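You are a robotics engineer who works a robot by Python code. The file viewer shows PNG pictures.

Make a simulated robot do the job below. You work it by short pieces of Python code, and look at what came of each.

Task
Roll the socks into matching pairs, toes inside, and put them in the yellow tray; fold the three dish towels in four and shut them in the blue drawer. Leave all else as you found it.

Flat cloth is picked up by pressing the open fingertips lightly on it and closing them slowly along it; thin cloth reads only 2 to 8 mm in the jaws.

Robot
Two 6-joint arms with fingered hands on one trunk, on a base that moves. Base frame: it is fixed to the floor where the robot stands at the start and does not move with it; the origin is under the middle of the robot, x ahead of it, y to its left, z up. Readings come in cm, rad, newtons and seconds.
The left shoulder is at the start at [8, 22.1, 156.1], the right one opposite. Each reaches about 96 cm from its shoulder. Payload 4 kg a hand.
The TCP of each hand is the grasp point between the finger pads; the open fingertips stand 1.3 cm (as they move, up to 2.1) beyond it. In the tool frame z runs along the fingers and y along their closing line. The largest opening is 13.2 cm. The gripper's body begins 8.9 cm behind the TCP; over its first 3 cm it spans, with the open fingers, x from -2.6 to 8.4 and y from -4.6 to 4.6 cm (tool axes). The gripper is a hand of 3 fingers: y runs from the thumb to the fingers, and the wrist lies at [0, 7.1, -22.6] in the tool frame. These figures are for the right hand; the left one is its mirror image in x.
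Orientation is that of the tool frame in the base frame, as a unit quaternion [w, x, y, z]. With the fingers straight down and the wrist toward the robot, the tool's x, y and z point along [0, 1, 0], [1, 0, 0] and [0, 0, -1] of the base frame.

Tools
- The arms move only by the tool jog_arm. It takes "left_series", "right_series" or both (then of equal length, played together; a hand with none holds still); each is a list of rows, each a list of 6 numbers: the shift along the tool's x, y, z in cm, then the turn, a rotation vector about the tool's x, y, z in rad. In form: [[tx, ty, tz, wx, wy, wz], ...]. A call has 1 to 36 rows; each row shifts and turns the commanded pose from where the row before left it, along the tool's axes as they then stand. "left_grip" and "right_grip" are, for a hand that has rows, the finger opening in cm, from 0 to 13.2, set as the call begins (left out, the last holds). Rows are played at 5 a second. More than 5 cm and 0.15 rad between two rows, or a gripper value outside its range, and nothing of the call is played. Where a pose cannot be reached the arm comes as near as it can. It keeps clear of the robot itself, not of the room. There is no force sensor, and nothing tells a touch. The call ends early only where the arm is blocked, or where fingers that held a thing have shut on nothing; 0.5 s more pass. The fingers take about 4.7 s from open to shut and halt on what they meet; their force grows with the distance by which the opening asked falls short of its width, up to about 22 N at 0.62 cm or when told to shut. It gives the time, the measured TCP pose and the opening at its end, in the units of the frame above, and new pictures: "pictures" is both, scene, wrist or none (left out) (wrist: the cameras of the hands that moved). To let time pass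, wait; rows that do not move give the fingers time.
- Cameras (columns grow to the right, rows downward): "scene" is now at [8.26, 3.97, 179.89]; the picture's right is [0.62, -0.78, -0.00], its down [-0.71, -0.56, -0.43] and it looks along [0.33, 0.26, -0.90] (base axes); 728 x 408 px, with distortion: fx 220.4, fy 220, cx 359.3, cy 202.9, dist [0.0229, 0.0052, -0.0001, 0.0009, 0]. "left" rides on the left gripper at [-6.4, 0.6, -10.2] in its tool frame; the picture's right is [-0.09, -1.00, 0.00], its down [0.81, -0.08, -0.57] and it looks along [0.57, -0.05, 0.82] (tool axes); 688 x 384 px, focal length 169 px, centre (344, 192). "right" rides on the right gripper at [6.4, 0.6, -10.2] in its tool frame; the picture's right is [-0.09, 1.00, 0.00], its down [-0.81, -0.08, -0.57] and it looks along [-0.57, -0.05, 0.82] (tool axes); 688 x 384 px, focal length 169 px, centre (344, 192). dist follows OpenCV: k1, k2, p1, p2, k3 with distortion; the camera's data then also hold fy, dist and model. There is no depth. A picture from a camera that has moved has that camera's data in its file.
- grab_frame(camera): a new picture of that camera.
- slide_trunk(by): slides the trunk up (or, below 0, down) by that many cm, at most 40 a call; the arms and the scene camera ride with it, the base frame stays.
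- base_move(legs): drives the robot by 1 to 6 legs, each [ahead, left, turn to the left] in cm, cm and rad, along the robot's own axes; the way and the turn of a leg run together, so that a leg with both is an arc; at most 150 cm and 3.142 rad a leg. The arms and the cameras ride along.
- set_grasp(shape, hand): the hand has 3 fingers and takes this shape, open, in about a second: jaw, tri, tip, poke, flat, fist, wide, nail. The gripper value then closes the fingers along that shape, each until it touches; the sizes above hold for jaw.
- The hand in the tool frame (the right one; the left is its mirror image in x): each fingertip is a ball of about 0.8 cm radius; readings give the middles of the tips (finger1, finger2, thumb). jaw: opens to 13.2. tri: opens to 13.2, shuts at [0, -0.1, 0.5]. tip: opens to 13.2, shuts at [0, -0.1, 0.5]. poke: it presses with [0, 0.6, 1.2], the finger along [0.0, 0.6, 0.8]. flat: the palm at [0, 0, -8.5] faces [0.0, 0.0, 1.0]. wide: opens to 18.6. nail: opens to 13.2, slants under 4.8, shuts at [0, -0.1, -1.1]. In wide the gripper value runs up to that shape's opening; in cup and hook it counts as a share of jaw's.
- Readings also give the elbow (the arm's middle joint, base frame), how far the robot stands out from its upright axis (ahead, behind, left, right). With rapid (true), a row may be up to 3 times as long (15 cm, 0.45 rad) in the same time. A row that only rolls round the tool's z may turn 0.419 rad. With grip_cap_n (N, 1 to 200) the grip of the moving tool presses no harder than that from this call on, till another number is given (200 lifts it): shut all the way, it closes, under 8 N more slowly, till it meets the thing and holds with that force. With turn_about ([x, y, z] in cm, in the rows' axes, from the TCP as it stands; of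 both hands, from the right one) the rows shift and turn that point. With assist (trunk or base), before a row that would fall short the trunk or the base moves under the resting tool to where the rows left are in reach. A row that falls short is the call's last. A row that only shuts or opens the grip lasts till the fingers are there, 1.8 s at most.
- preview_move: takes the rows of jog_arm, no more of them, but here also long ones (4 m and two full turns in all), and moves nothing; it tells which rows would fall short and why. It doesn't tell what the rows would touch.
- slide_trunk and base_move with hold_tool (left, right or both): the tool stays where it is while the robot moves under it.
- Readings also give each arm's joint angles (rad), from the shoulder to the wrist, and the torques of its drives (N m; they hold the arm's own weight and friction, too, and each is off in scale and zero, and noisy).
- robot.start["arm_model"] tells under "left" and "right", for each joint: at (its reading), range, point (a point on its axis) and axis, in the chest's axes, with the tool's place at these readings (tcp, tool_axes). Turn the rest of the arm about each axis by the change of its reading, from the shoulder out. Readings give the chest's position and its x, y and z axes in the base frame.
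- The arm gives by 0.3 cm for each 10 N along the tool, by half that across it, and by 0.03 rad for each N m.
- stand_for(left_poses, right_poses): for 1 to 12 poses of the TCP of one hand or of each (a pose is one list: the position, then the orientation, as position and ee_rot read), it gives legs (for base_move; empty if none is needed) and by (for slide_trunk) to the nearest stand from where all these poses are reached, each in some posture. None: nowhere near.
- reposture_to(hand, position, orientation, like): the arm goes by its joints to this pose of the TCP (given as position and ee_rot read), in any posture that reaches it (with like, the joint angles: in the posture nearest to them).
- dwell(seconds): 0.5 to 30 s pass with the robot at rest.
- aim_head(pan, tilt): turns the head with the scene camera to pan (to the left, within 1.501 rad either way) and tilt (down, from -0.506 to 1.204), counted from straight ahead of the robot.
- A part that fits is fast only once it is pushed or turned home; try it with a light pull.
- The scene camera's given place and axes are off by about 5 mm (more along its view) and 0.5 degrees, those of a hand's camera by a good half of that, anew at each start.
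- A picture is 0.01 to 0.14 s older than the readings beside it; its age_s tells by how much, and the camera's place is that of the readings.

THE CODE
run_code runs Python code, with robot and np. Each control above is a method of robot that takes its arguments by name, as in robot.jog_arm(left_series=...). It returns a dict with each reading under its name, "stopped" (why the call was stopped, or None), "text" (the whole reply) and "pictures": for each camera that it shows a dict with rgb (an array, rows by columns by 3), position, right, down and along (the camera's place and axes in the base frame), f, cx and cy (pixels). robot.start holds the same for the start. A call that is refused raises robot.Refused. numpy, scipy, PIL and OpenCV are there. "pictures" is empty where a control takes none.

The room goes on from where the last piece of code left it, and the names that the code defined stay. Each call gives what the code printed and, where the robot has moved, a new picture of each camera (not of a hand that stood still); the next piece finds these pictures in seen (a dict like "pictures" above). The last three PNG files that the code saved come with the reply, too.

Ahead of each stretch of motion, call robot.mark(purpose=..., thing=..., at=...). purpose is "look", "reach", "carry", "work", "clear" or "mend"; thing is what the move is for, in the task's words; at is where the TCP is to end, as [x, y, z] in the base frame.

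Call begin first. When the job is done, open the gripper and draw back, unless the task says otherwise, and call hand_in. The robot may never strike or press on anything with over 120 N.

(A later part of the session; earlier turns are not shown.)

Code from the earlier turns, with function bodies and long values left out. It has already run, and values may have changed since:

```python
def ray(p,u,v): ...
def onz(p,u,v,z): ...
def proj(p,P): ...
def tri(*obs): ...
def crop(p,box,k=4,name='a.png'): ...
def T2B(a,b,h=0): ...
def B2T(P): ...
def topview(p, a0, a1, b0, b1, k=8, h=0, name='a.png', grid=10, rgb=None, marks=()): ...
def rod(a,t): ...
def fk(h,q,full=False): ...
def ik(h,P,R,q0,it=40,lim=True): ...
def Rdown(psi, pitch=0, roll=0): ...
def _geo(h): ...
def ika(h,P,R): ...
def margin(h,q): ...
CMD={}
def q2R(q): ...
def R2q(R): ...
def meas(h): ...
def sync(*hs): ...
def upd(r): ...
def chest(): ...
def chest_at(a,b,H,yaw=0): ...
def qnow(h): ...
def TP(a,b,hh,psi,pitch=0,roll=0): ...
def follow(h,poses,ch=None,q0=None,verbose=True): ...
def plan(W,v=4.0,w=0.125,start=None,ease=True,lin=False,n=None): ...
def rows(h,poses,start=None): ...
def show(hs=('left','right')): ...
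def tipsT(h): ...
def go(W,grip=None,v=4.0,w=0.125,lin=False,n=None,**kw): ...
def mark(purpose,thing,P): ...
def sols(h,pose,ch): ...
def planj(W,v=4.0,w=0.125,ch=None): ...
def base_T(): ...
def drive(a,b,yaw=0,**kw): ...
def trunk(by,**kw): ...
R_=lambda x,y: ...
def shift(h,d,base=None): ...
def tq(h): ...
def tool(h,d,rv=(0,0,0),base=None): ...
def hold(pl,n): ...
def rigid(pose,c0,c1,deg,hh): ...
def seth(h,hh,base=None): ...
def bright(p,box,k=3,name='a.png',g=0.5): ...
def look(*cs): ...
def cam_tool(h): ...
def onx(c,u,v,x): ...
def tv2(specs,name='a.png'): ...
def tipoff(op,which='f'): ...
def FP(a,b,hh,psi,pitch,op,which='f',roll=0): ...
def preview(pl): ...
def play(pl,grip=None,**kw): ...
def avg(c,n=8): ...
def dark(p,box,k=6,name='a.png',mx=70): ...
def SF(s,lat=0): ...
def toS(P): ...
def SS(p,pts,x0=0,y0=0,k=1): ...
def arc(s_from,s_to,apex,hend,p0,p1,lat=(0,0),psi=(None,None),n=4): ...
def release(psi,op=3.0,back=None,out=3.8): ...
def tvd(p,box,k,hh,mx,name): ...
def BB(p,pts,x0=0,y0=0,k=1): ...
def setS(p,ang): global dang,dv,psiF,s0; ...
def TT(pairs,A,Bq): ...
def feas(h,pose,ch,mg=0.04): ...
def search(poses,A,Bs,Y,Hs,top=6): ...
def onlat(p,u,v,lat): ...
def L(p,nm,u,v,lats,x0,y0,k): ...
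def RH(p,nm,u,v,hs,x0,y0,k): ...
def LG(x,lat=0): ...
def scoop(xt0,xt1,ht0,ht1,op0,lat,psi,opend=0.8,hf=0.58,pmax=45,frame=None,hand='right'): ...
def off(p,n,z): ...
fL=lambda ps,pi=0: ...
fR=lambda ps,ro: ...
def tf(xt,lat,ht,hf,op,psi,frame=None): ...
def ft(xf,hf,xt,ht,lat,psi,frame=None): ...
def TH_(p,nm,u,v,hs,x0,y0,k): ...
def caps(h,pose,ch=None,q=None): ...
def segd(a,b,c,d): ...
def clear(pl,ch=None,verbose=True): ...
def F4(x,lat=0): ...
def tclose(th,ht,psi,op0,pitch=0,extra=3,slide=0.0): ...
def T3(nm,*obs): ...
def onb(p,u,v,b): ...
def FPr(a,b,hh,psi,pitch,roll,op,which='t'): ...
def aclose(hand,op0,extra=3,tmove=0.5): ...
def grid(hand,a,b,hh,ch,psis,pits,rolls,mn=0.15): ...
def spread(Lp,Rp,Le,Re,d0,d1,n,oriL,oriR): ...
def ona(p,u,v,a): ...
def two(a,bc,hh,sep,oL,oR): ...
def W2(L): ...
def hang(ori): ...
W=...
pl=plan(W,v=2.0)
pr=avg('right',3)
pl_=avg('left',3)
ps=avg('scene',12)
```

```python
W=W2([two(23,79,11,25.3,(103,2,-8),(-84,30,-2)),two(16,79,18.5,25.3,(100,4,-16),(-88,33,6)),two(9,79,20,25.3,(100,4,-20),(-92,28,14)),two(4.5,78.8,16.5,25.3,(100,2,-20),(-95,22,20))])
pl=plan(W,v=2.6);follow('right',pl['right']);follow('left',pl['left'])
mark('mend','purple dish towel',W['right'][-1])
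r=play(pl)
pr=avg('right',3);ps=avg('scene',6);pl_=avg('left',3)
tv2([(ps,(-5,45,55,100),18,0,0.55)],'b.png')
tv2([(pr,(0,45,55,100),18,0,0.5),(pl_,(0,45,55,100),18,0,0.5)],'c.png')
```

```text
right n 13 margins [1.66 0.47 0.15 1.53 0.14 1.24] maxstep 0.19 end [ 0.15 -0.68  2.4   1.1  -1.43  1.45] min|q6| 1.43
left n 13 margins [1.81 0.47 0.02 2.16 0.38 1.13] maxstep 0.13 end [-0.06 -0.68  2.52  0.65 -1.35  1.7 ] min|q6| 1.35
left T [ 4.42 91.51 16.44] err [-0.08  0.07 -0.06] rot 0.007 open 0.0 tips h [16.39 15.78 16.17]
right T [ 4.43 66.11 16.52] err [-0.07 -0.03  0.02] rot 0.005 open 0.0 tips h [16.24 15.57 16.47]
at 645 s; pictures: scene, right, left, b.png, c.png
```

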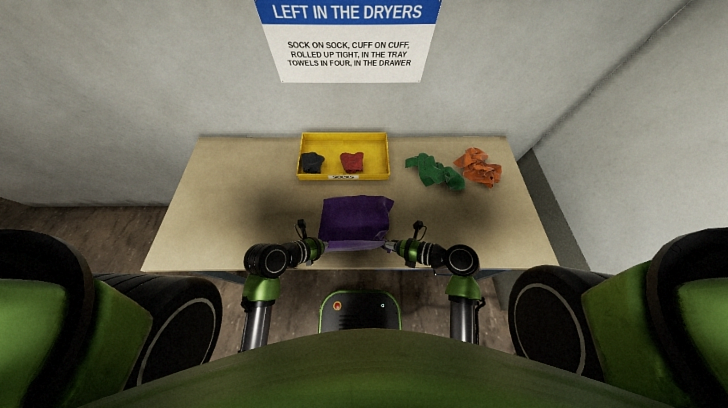

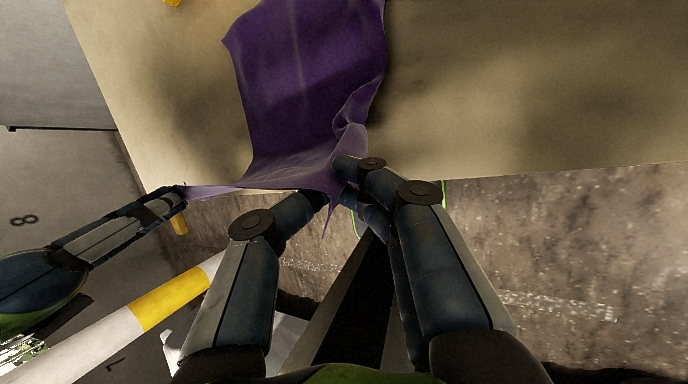

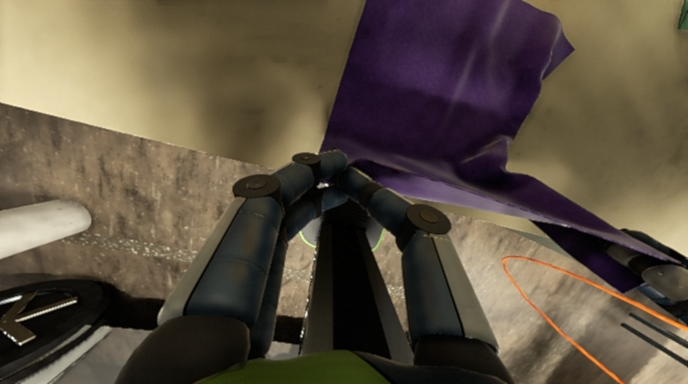

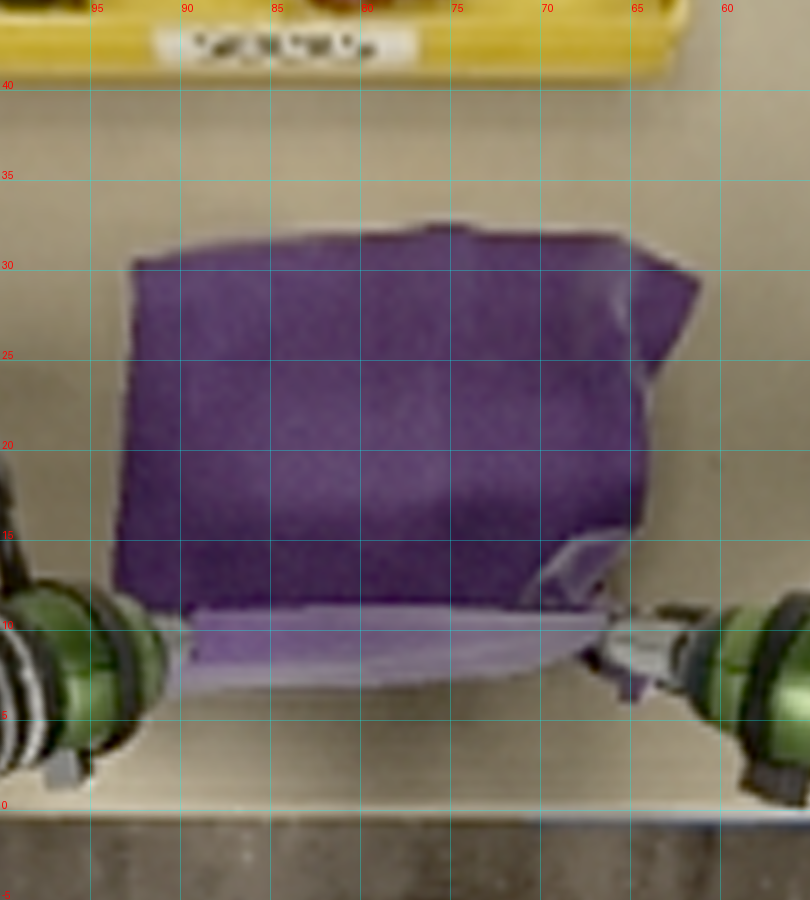

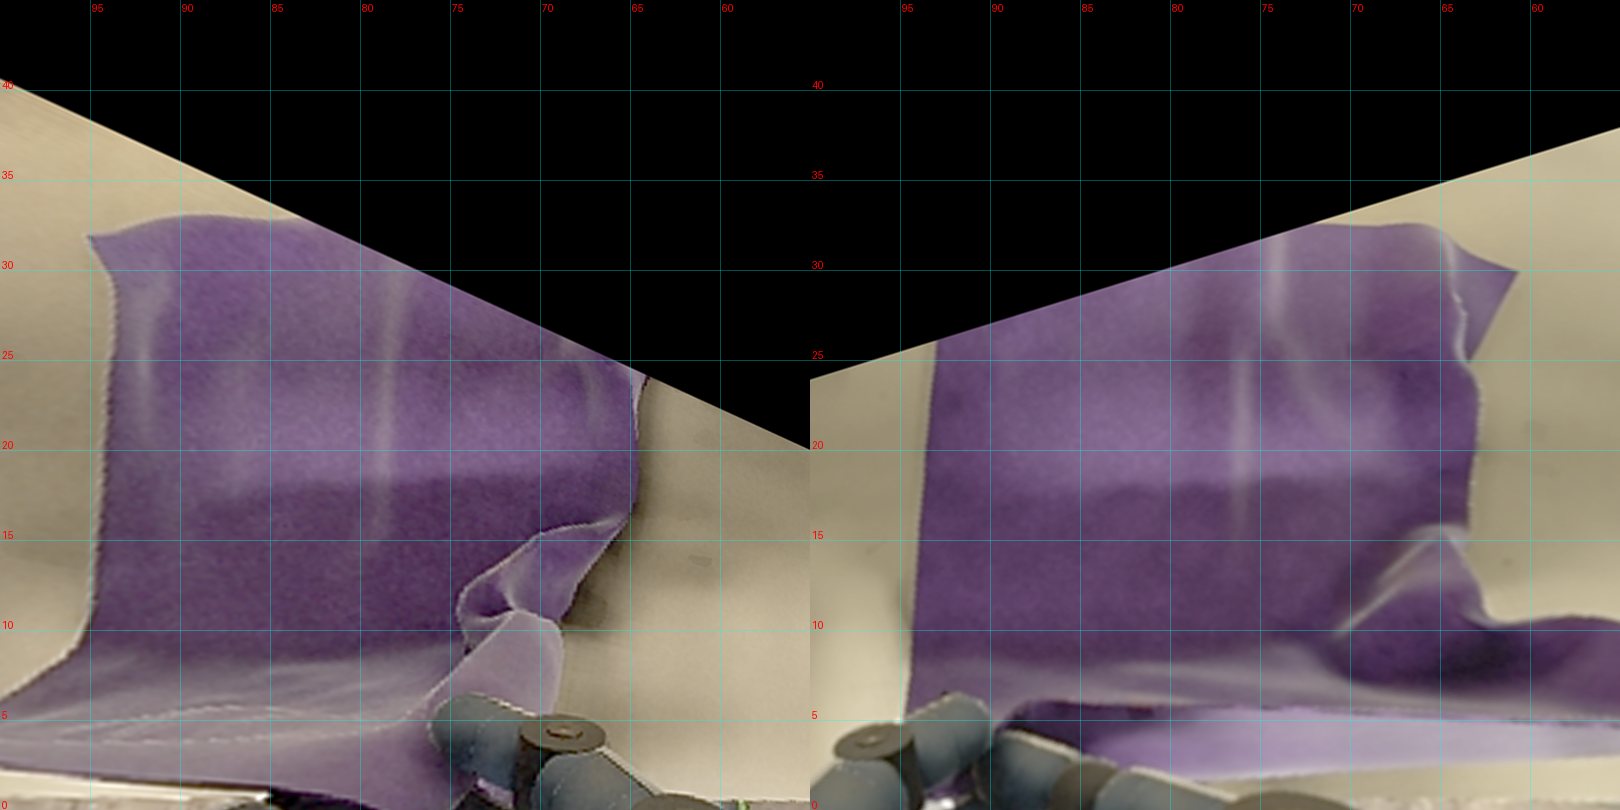

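```python
W={'left':[TP(3.2,91.2,13.5,100,2,-18)],'right':[TP(-1.0,66.2,13.2,-98,18,26)]}
pl=plan(W,v=1.2);follow('right',pl['right']);follow('left',pl['left'])
r=play(pl)
pr=avg('right',3);ps=avg('scene',6);pl_=avg('left',3)
tv2([(ps,(-5,45,55,100),18,0,0.55)],'b.png')
tv2([(pr,(0,45,55,100),18,0,0.5),(pl_,(0,45,55,100),18,0,0.5)],'c.png')
```

```text
right n 7 margins [1.72 0.22 0.16 1.77 0.6  1.57] maxstep 0.09 end [-0.04 -0.93  2.38  1.09 -1.02  1.24] min|q6| 1.02
left n 7 margins [1.8  0.45 0.06 2.2  0.65 1.3 ] maxstep 0.01 end [-0.07 -0.7   2.44  0.66 -1.3   1.68] min|q6| 1.30
left T [ 3.08 91.24 13.49] err [-0.11  0.05 -0.01] rot 0.008 open 0.0 tips h [13.4  12.86 13.21]
right T [-1.02 66.22 13.18] err [-0.02  0.02 -0.02] rot 0.006 open 0.0 tips h [13.19 12.12 13.09]
at 648 s; pictures: scene, right, left, b.png, c.png
```

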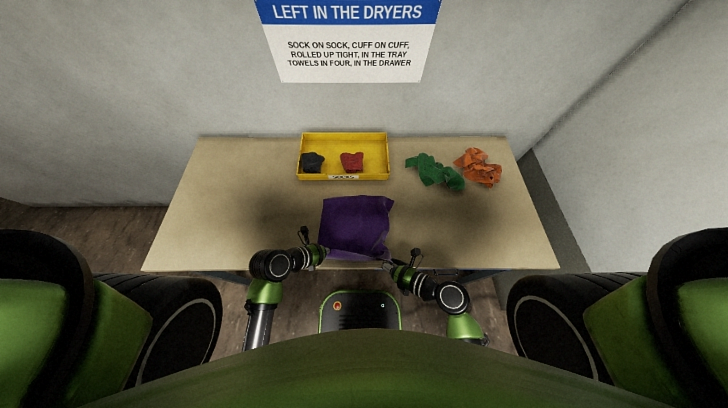

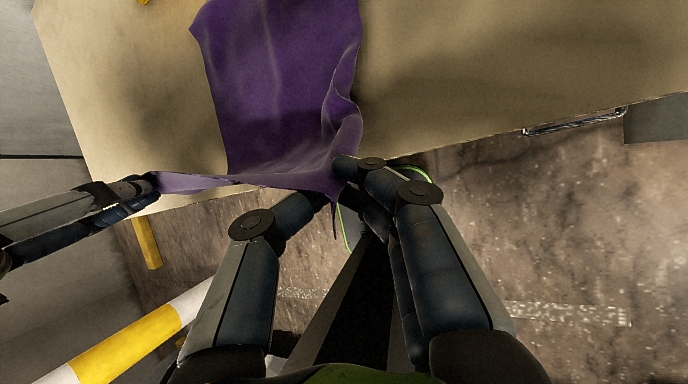

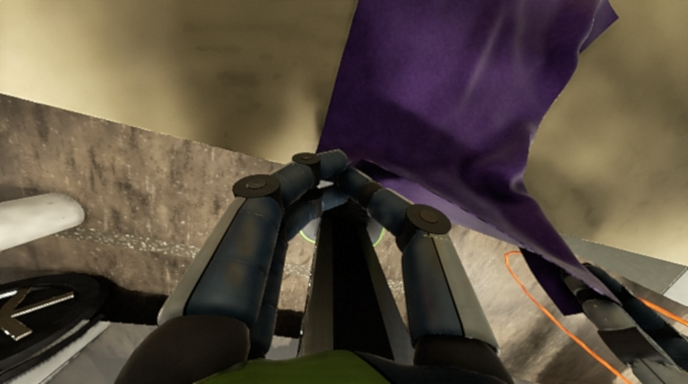

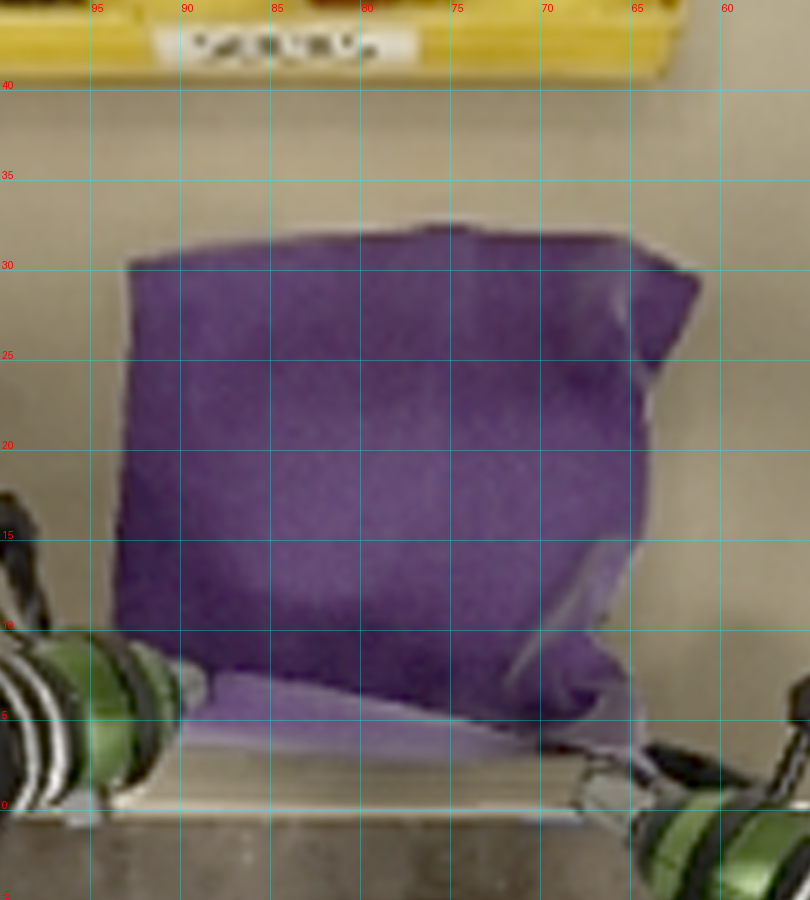

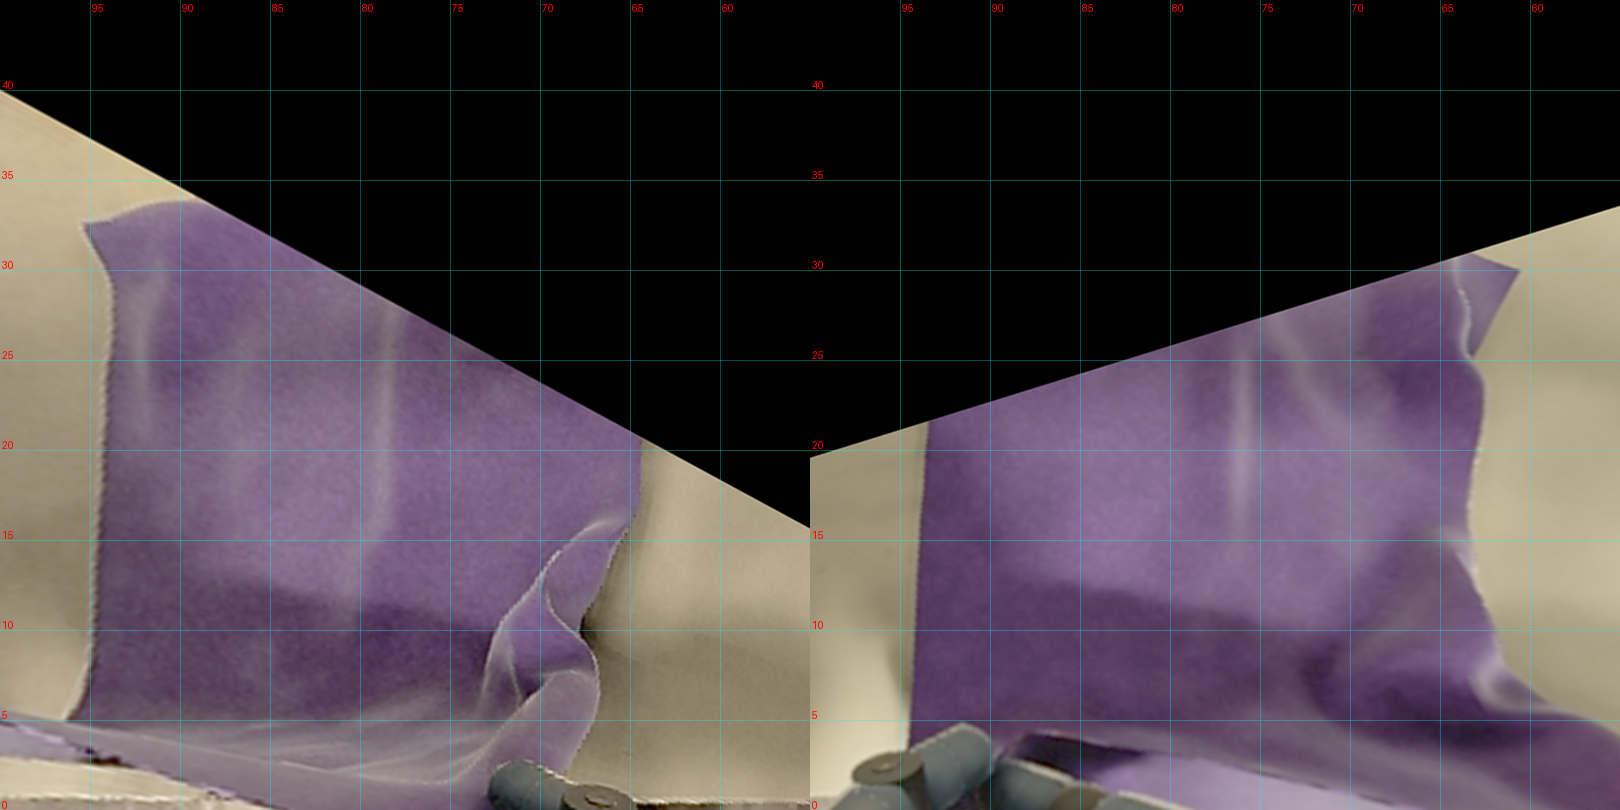

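```python
W=W2([two(5.5,78.7,17.5,25.3,(100,3,-19),(-95,24,20)),two(12,78.7,19.3,25.3,(100,4,-18),(-90,32,10)),two(19,78.6,16.8,25.3,(101,3,-13),(-87,33,3)),two(24.8,78.5,11.3,25.3,(104,2,-6),(-83,30,-4)),two(27.8,78.4,5.0,25.3,(106,0,0),(-80,26,-10))])
pl=plan(W,v=2.2);follow('right',pl['right']);follow('left',pl['left'])
mark('work','purple dish towel',W['right'][-1])
r=play(pl)
pr=avg('right',3);ps=avg('scene',8);pl_=avg('left',3)
tv2([(ps,(0,45,55,100),18,0,0.5)],'b.png')
tv2([(pr,(0,45,55,100),18,0,0.5),(pl_,(0,45,55,100),18,0,0.5)],'c.png')
```

```text
right n 18 margins [1.64 0.25 0.15 1.53 0.12 1.25] maxstep 0.16 end [ 0.07  0.46  0.93  1.08 -1.85  1.41] min|q6| 1.12
left n 18 margins [1.8  0.45 0.05 2.17 0.38 1.1 ] maxstep 0.10 end [-0.01  0.16  1.53  0.67 -1.47  1.88] min|q6| 1.32
right hand would fall short: row 4, 5, 6, 7, 8, 9, 10, 11 (row 4: the arm would meet the robot's body; short by 1.9 cm and 0.035 rad; another posture of the arm reaches the last pose; with assist the robot looks for a place from which the rows are in reach)
left n 18 margins [1.8  0.45 0.05 2.17 0.38 1.1 ] maxstep 0.10 end [-0.01  0.16  1.53  0.67 -1.47  1.88] min|q6| 1.32
right n 18 margins [1.64 0.25 0.15 1.53 0.12 1.25] maxstep 0.16 end [ 0.07  0.46  0.93  1.08 -1.85  1.41] min|q6| 1.12
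Traceback (most recent call last):
  File "code243", line 4, in <module>
    r=play(pl)
  File "code31", line 12, in play
    raise RuntimeError('preview says short')
RuntimeError: preview says short
at 648 s; pictures: scene
```

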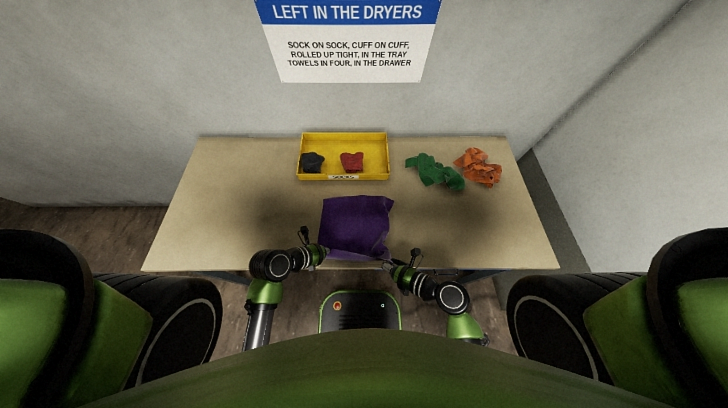

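```python
W=W2([two(5.5,78.7,17.5,25.3,(100,3,-19),(-95,15,20)),two(12,78.7,19.3,25.3,(100,4,-18),(-90,24,10)),two(19,78.6,16.8,25.3,(101,3,-13),(-87,29,3)),two(24.8,78.5,11.3,25.3,(104,2,-6),(-83,29,-4)),two(27.8,78.4,5.0,25.3,(106,0,0),(-80,26,-10))])
pl=plan(W,v=2.2);Q=follow('right',pl['right']);print(Q[:8,:2].round(2).tolist())
r=play(pl)
pr=avg('right',3);ps=avg('scene',8);pl_=avg('left',3)
tv2([(ps,(0,45,55,100),18,0,0.5)],'b.png')
tv2([(pr,(0,45,55,100),18,0,0.5),(pl_,(0,45,55,100),18,0,0.5)],'c.png')
```

```text
right n 18 margins [1.72 0.25 0.11 1.6  0.13 1.21] maxstep 0.16 end [ 0.07  0.46  0.93  1.08 -1.85  1.41] min|q6| 1.08
[[-0.02, -0.9], [-0.01, -0.82], [-0.0, -0.73], [-0.0, -0.64], [0.07, -0.52], [0.11, -0.4], [0.14, -0.29], [0.15, -0.2]]
left T [27.88 90.96  5.  ] err [ 0.07 -0.1   0.  ] rot 0.008 open 0.0 tips h [4.52 4.73 4.68]
right T [27.81 65.67  4.96] err [-0.   -0.08 -0.04] rot 0.006 open 0.0 tips h [4.16 4.56 4.93]
at 653 s; pictures: scene, right, left, b.png, c.png
```

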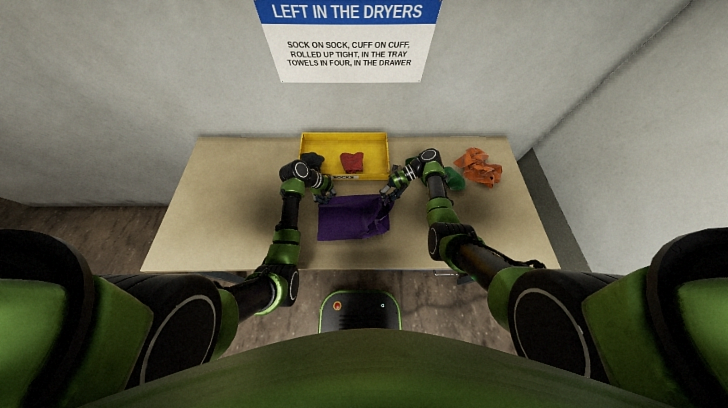

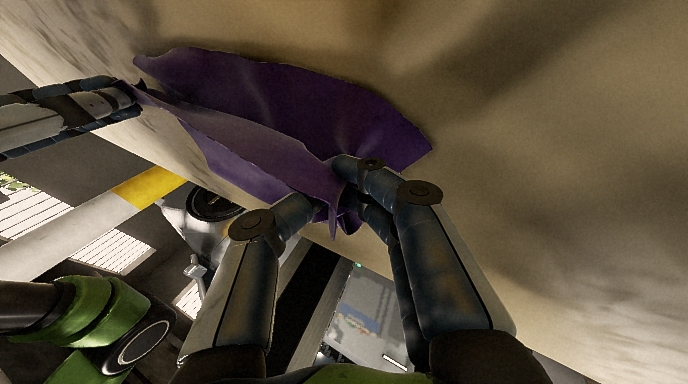

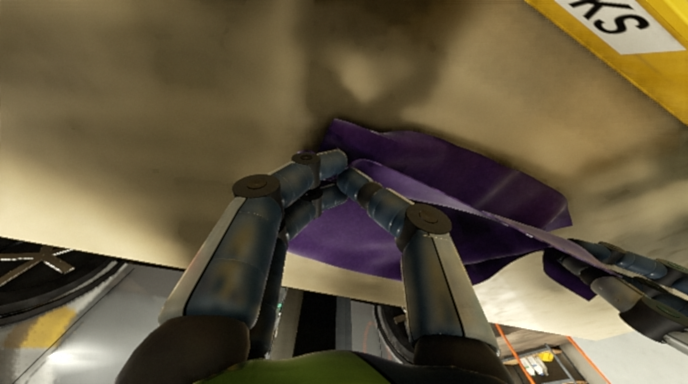

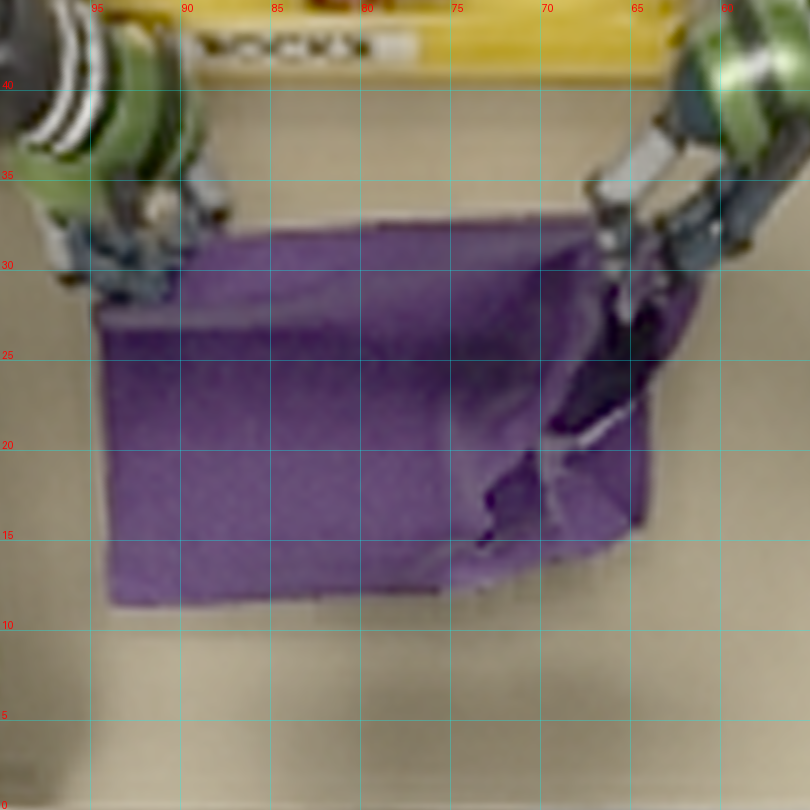

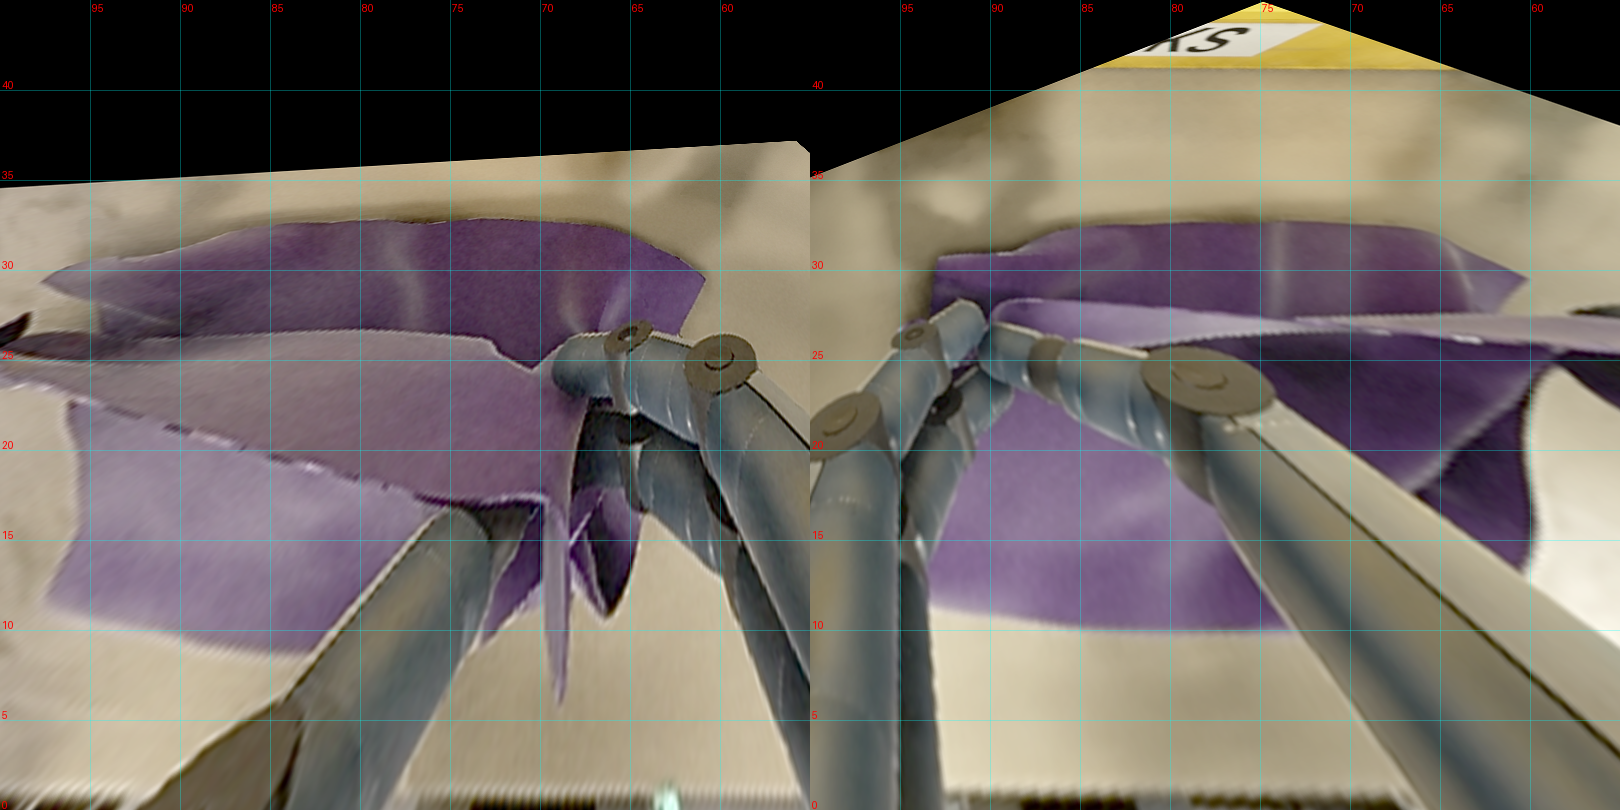

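```python
W={'left':[TP(29.6,90.9,2.2,106,0,0)],'right':[TP(30.6,65.5,3.0,-76,22,-6)]}
pl=plan(W,v=1.0);follow('right',pl['right'])
play(pl,quiet=True)
mark('clear','purple dish towel',TP(30,62,13,-90,12,5))
W={'left':[TP(29.8,91.2,2.9,106,0,0)],'right':[TP(30.8,64.6,3.6,-76,22,-6)]}
play(plan(W,n=7,ease=False),grip={'left':3.4,'right':3.6},quiet=True)
W={'left':[TP(30,91.8,6,105,0,0),TP(29,94,14,100,0,-5)],'right':[TP(31,63.6,7.5,-78,20,-4),TP(29,62,14,-90,8,5)]}
r=go(W,v=[1.4,2.5])
pr=avg('right',3);ps=avg('scene',8);pl_=avg('left',3)
tv2([(ps,(0,45,55,100),18,0,0.5)],'b.png')
tv2([(pr,(0,45,55,100),18,0,0.5),(pl_,(0,45,55,100),18,0,0.5)],'c.png')
```

```text
right n 5 margins [1.8  1.6  0.76 1.79 0.16 1.6 ] maxstep 0.05 end [ 0.05  0.53  0.79  0.99 -1.78  1.27] min|q6| 1.78
left T [29.07 93.94 13.95] err [ 0.07 -0.07 -0.05] rot 0.005 open 3.41 tips h [13.55 13.24 13.56]
right T [28.94 61.95 13.97] err [-0.06 -0.05 -0.03] rot 0.003 open 3.61 tips h [13.21 13.03 13.97]
at 659 s; pictures: scene, right, left, b.png, c.png
```

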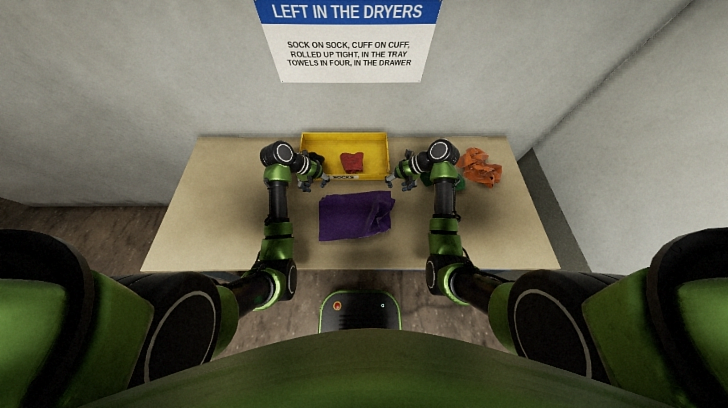

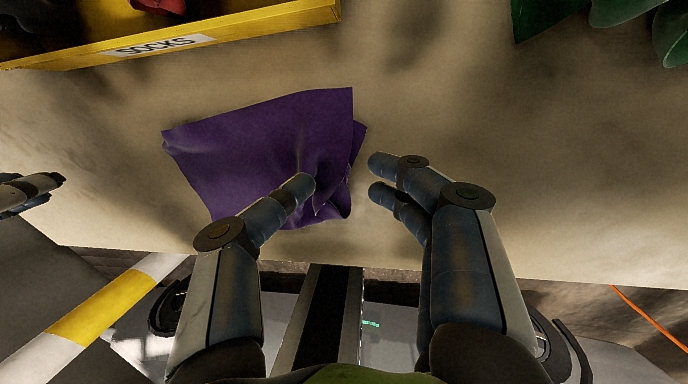

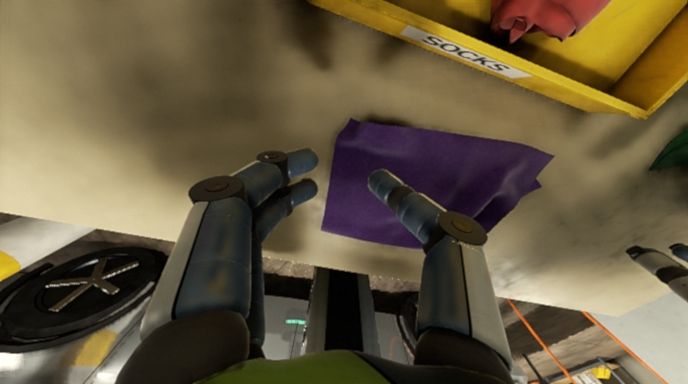

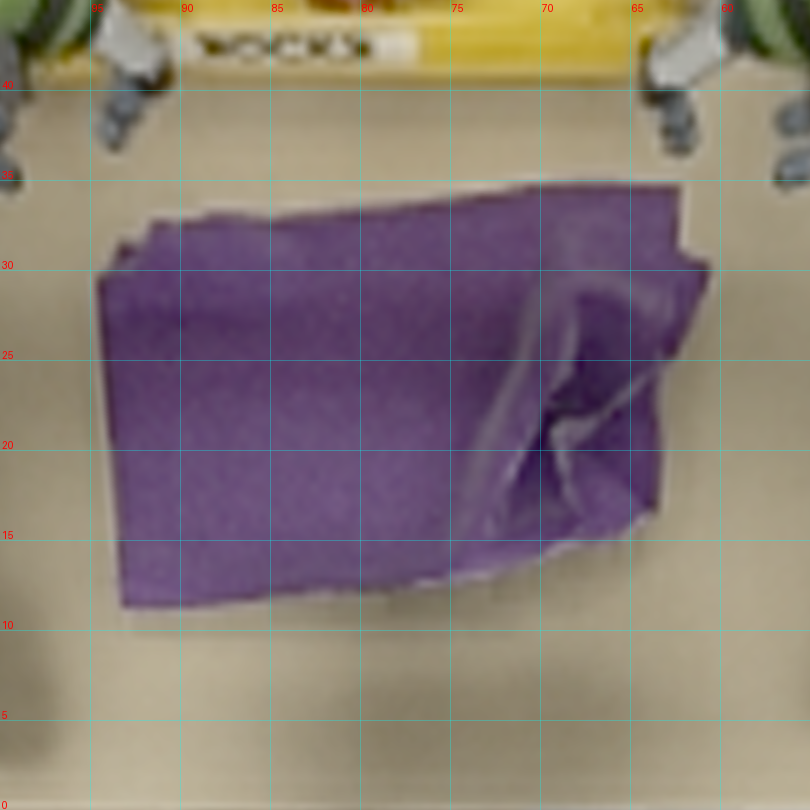

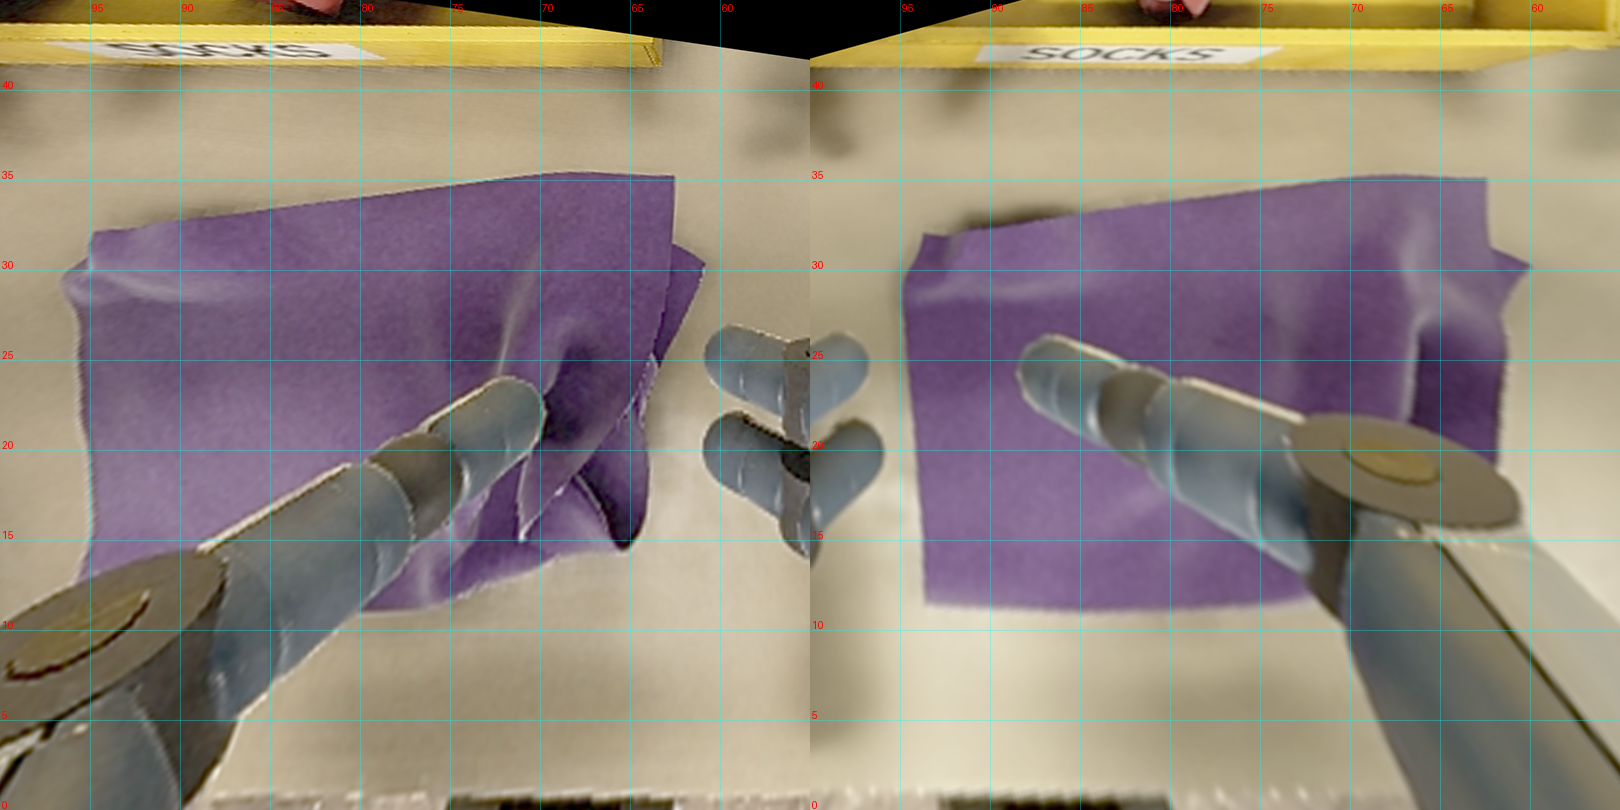

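```python
W={'right':[TP(15,63,9.5,-95,5,0)]}
pl=plan(W,v=3);follow('right',pl['right'])
mark('mend','purple dish towel',W['right'][-1])
p1=pr
r=play(pl)
pr=avg('right',6);ps=avg('scene',8)
bright(pr,(150,20,450,260),4,'a.png',0.42)
bright(p1,(250,130,400,250),7,'b.png',0.42)
```

```text
right n 6 margins [1.82 1.   0.58 2.   0.24 1.19] maxstep 0.07 end [ 0.01 -0.15  1.99  0.79 -1.71  1.81] min|q6| 1.71
right T [14.99 62.96  9.48] err [-0.01 -0.04 -0.02] rot 0.004 open 3.61 tips h [8.76 8.77 9.32]
at 661 s; pictures: scene, right, a.png, b.png
```

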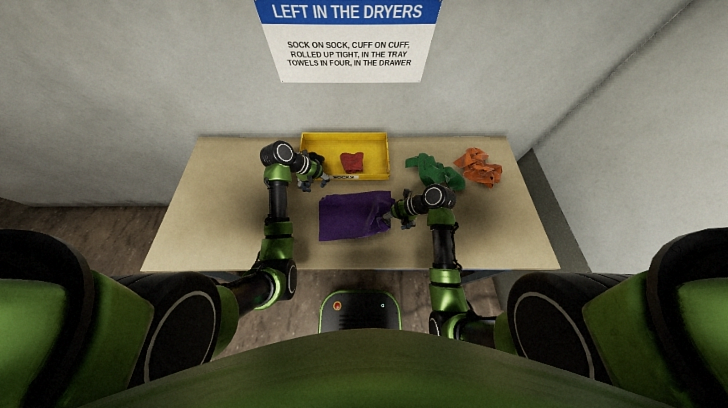

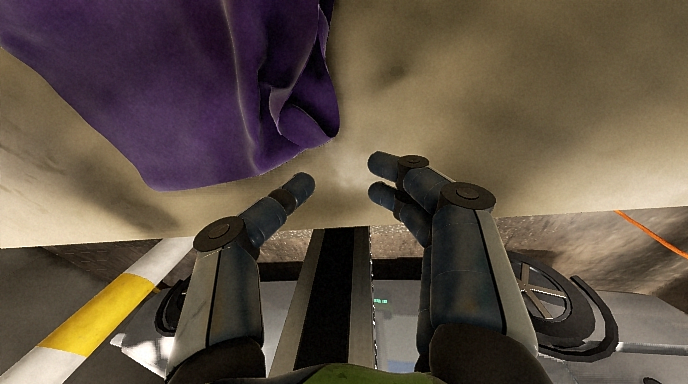

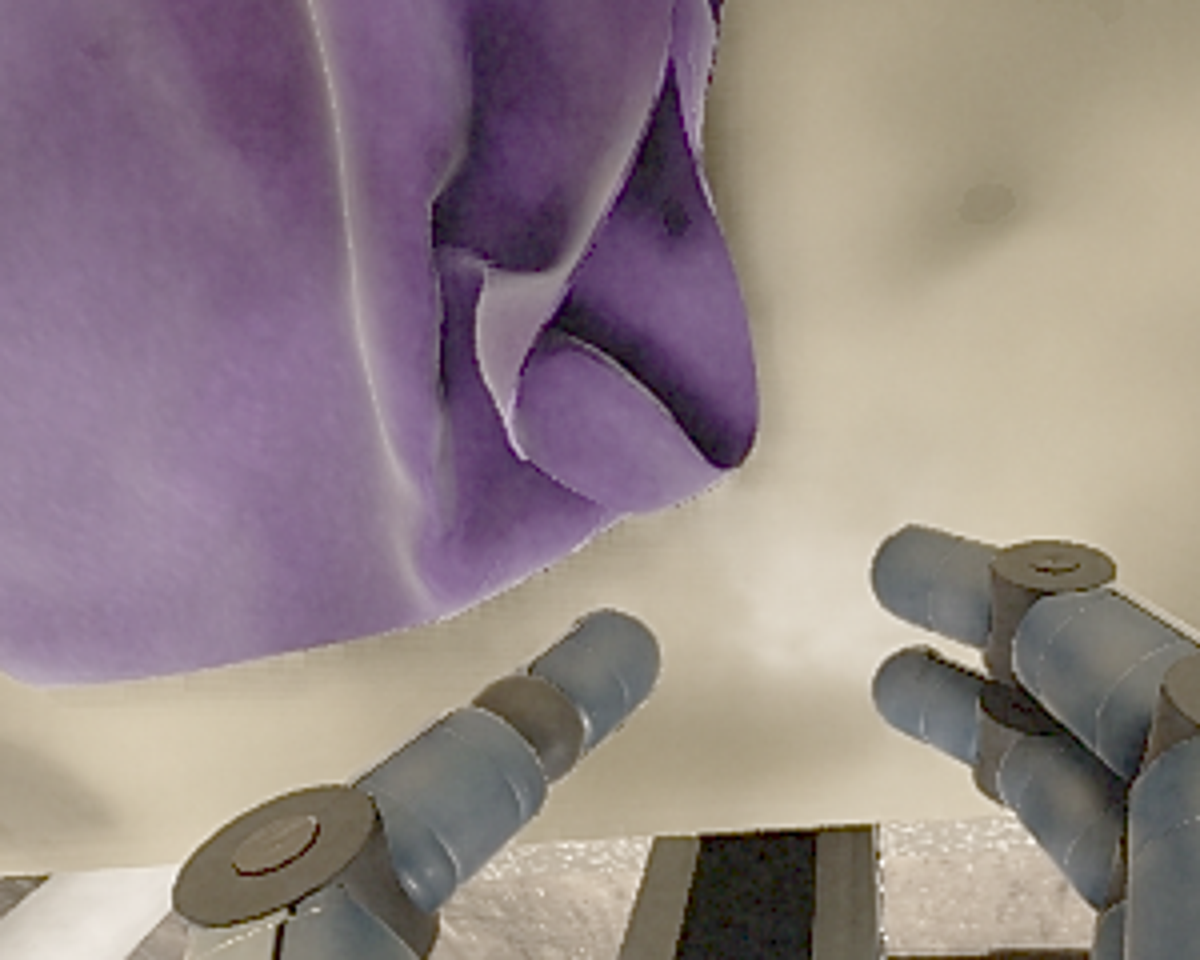

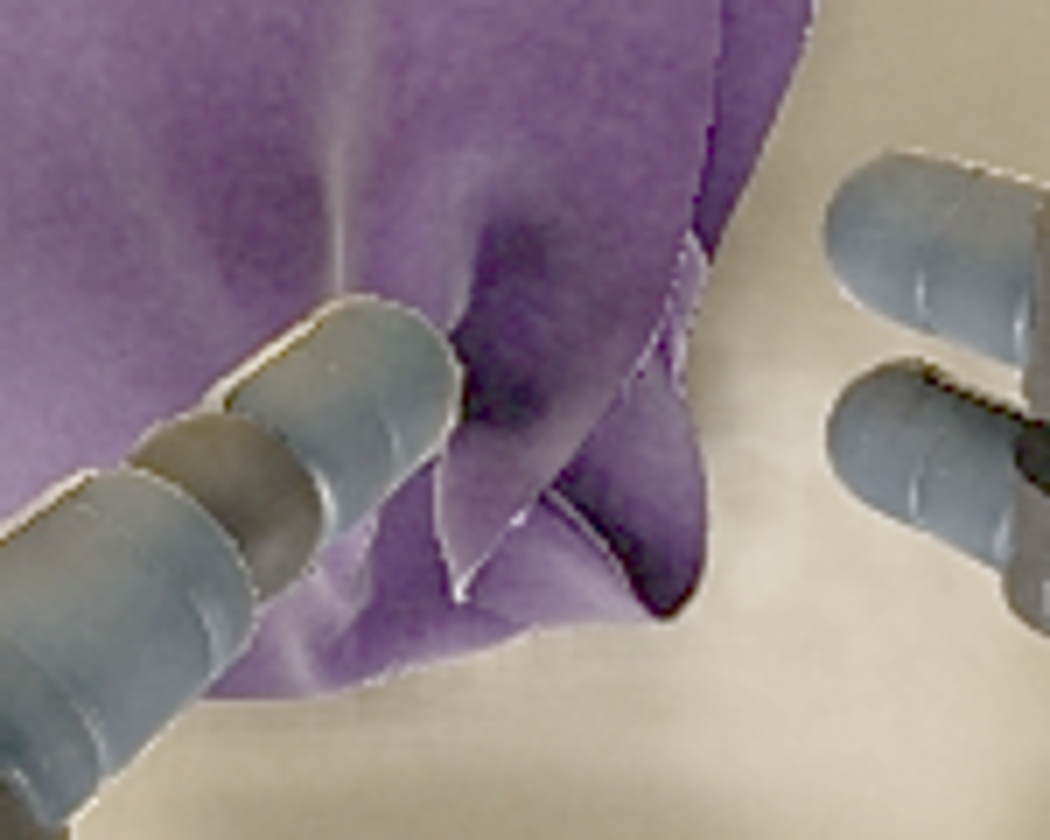

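```python
T3('T',(pr,280.5,134.3),(p1,315.7,215.7))
T3('F',(pr,150+735/4,20+467/4),(p1,250+668/7,130+617/7))
T3('fin base',(pr,150+485/4,20+268/4),(p1,250+445/7,130+440/7))
T3('hem cross',(pr,150+570/4,20+280/4),(p1,250+590/7,130+435/7))
T3('Z',(pr,150+555/4,20+330/4),(p1,250+545/7,130+490/7))
TH_(pr,'ridge',435,210,[1,2,3,4],150,20,4);TH_(pr,'ridge near',430,500,[1,2,3,4],150,20,4)
```

```text
T [17.7 69.3  3.6] [0.02 0.02]
F [16.3 64.6  2.3] [0.12 0.12]
fin base [21.6 69.1  2.6] [0.15 0.15]
hem cross [21.1 66.7  2.1] [0.61 0.61]
Z [20.2 67.4  2.8] [0.32 0.32]
ridge [array([22.9, 70.4,  1. ]), array([22.8, 69.9,  2. ]), array([22.7, 69.4,  3. ]), array([22.7, 68.9,  4. ])]
ridge near [array([16.4, 73.9,  1. ]), array([16.7, 73.2,  2. ]), array([17. , 72.5,  3. ]), array([17.2, 71.8,  4. ])]
at 661 s; pictures: none, as the robot has not moved
```

```python
W=[TP(18.6,68.0,6.5,-95,0),TP(18.9,68.35,2.7,-95,0)]
mark('mend','purple dish towel',W[-1])
r=go({'right':W},grip={'right':2.2},v=[2,1.2]);print(tipsT('right'))
pr=avg('right',4)
bright(pr,(220,40,470,280),4,'a.png',0.42)
```

```text
right T [18.85 68.28  2.66] err [-0.06 -0.06 -0.04] rot 0.002 open 2.16 tips h [2.24 2.09 2.25]
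[[19.85 66.36  2.24]
 [17.53 66.5   2.09]
 [18.95 70.26  2.25]]
at 663 s; pictures: scene, right, a.png
```

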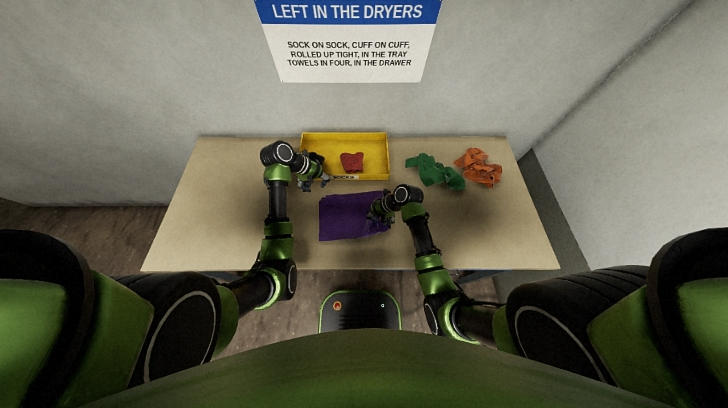

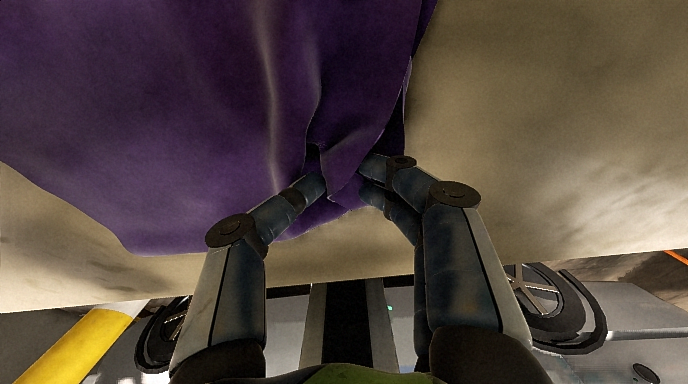

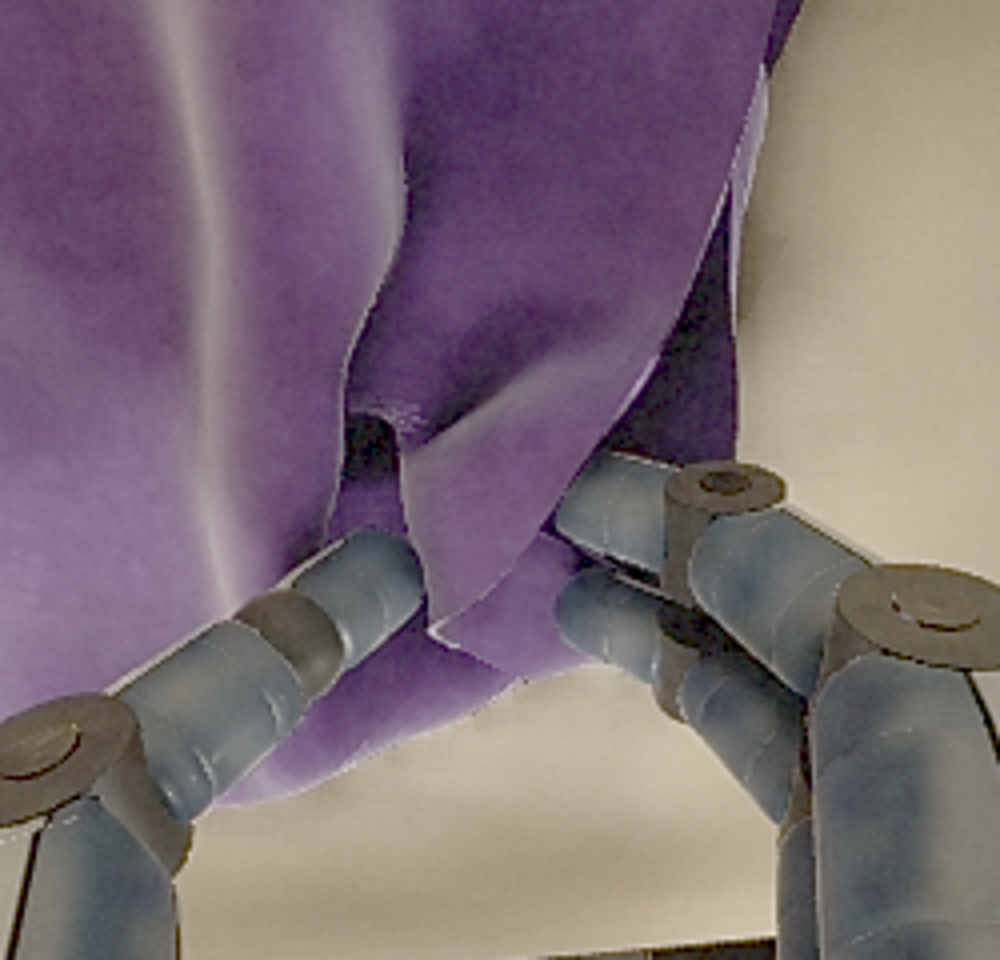

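```python
play(hold({'right':[CMD['right']]},6),grip={'right':0},grip_cap_n=14,quiet=True)
W=[TP(17.6,67.2,4.4,-97,2),TP(14.3,64.5,4.0,-100,4),TP(12.3,63.2,2.6,-102,5)]
mark('mend','purple dish towel',W[-1])
r=go({'right':W},v=1.2)
pr=avg('right',4);ps=avg('scene',8);pl_=avg('left',3)
bright(pr,(120,0,470,280),3,'a.png',0.42)
tv2([(ps,(0,45,55,100),18,0,0.5),(pl_,(0,45,55,100),18,0,0.5)],'c.png')
```

```text
right T [12.27 63.18  2.67] err [-0.03 -0.01  0.07] rot 0.004 open 0.0 tips h [1.96 2.05 2.21]
at 668 s; pictures: scene, right, a.png, c.png
```

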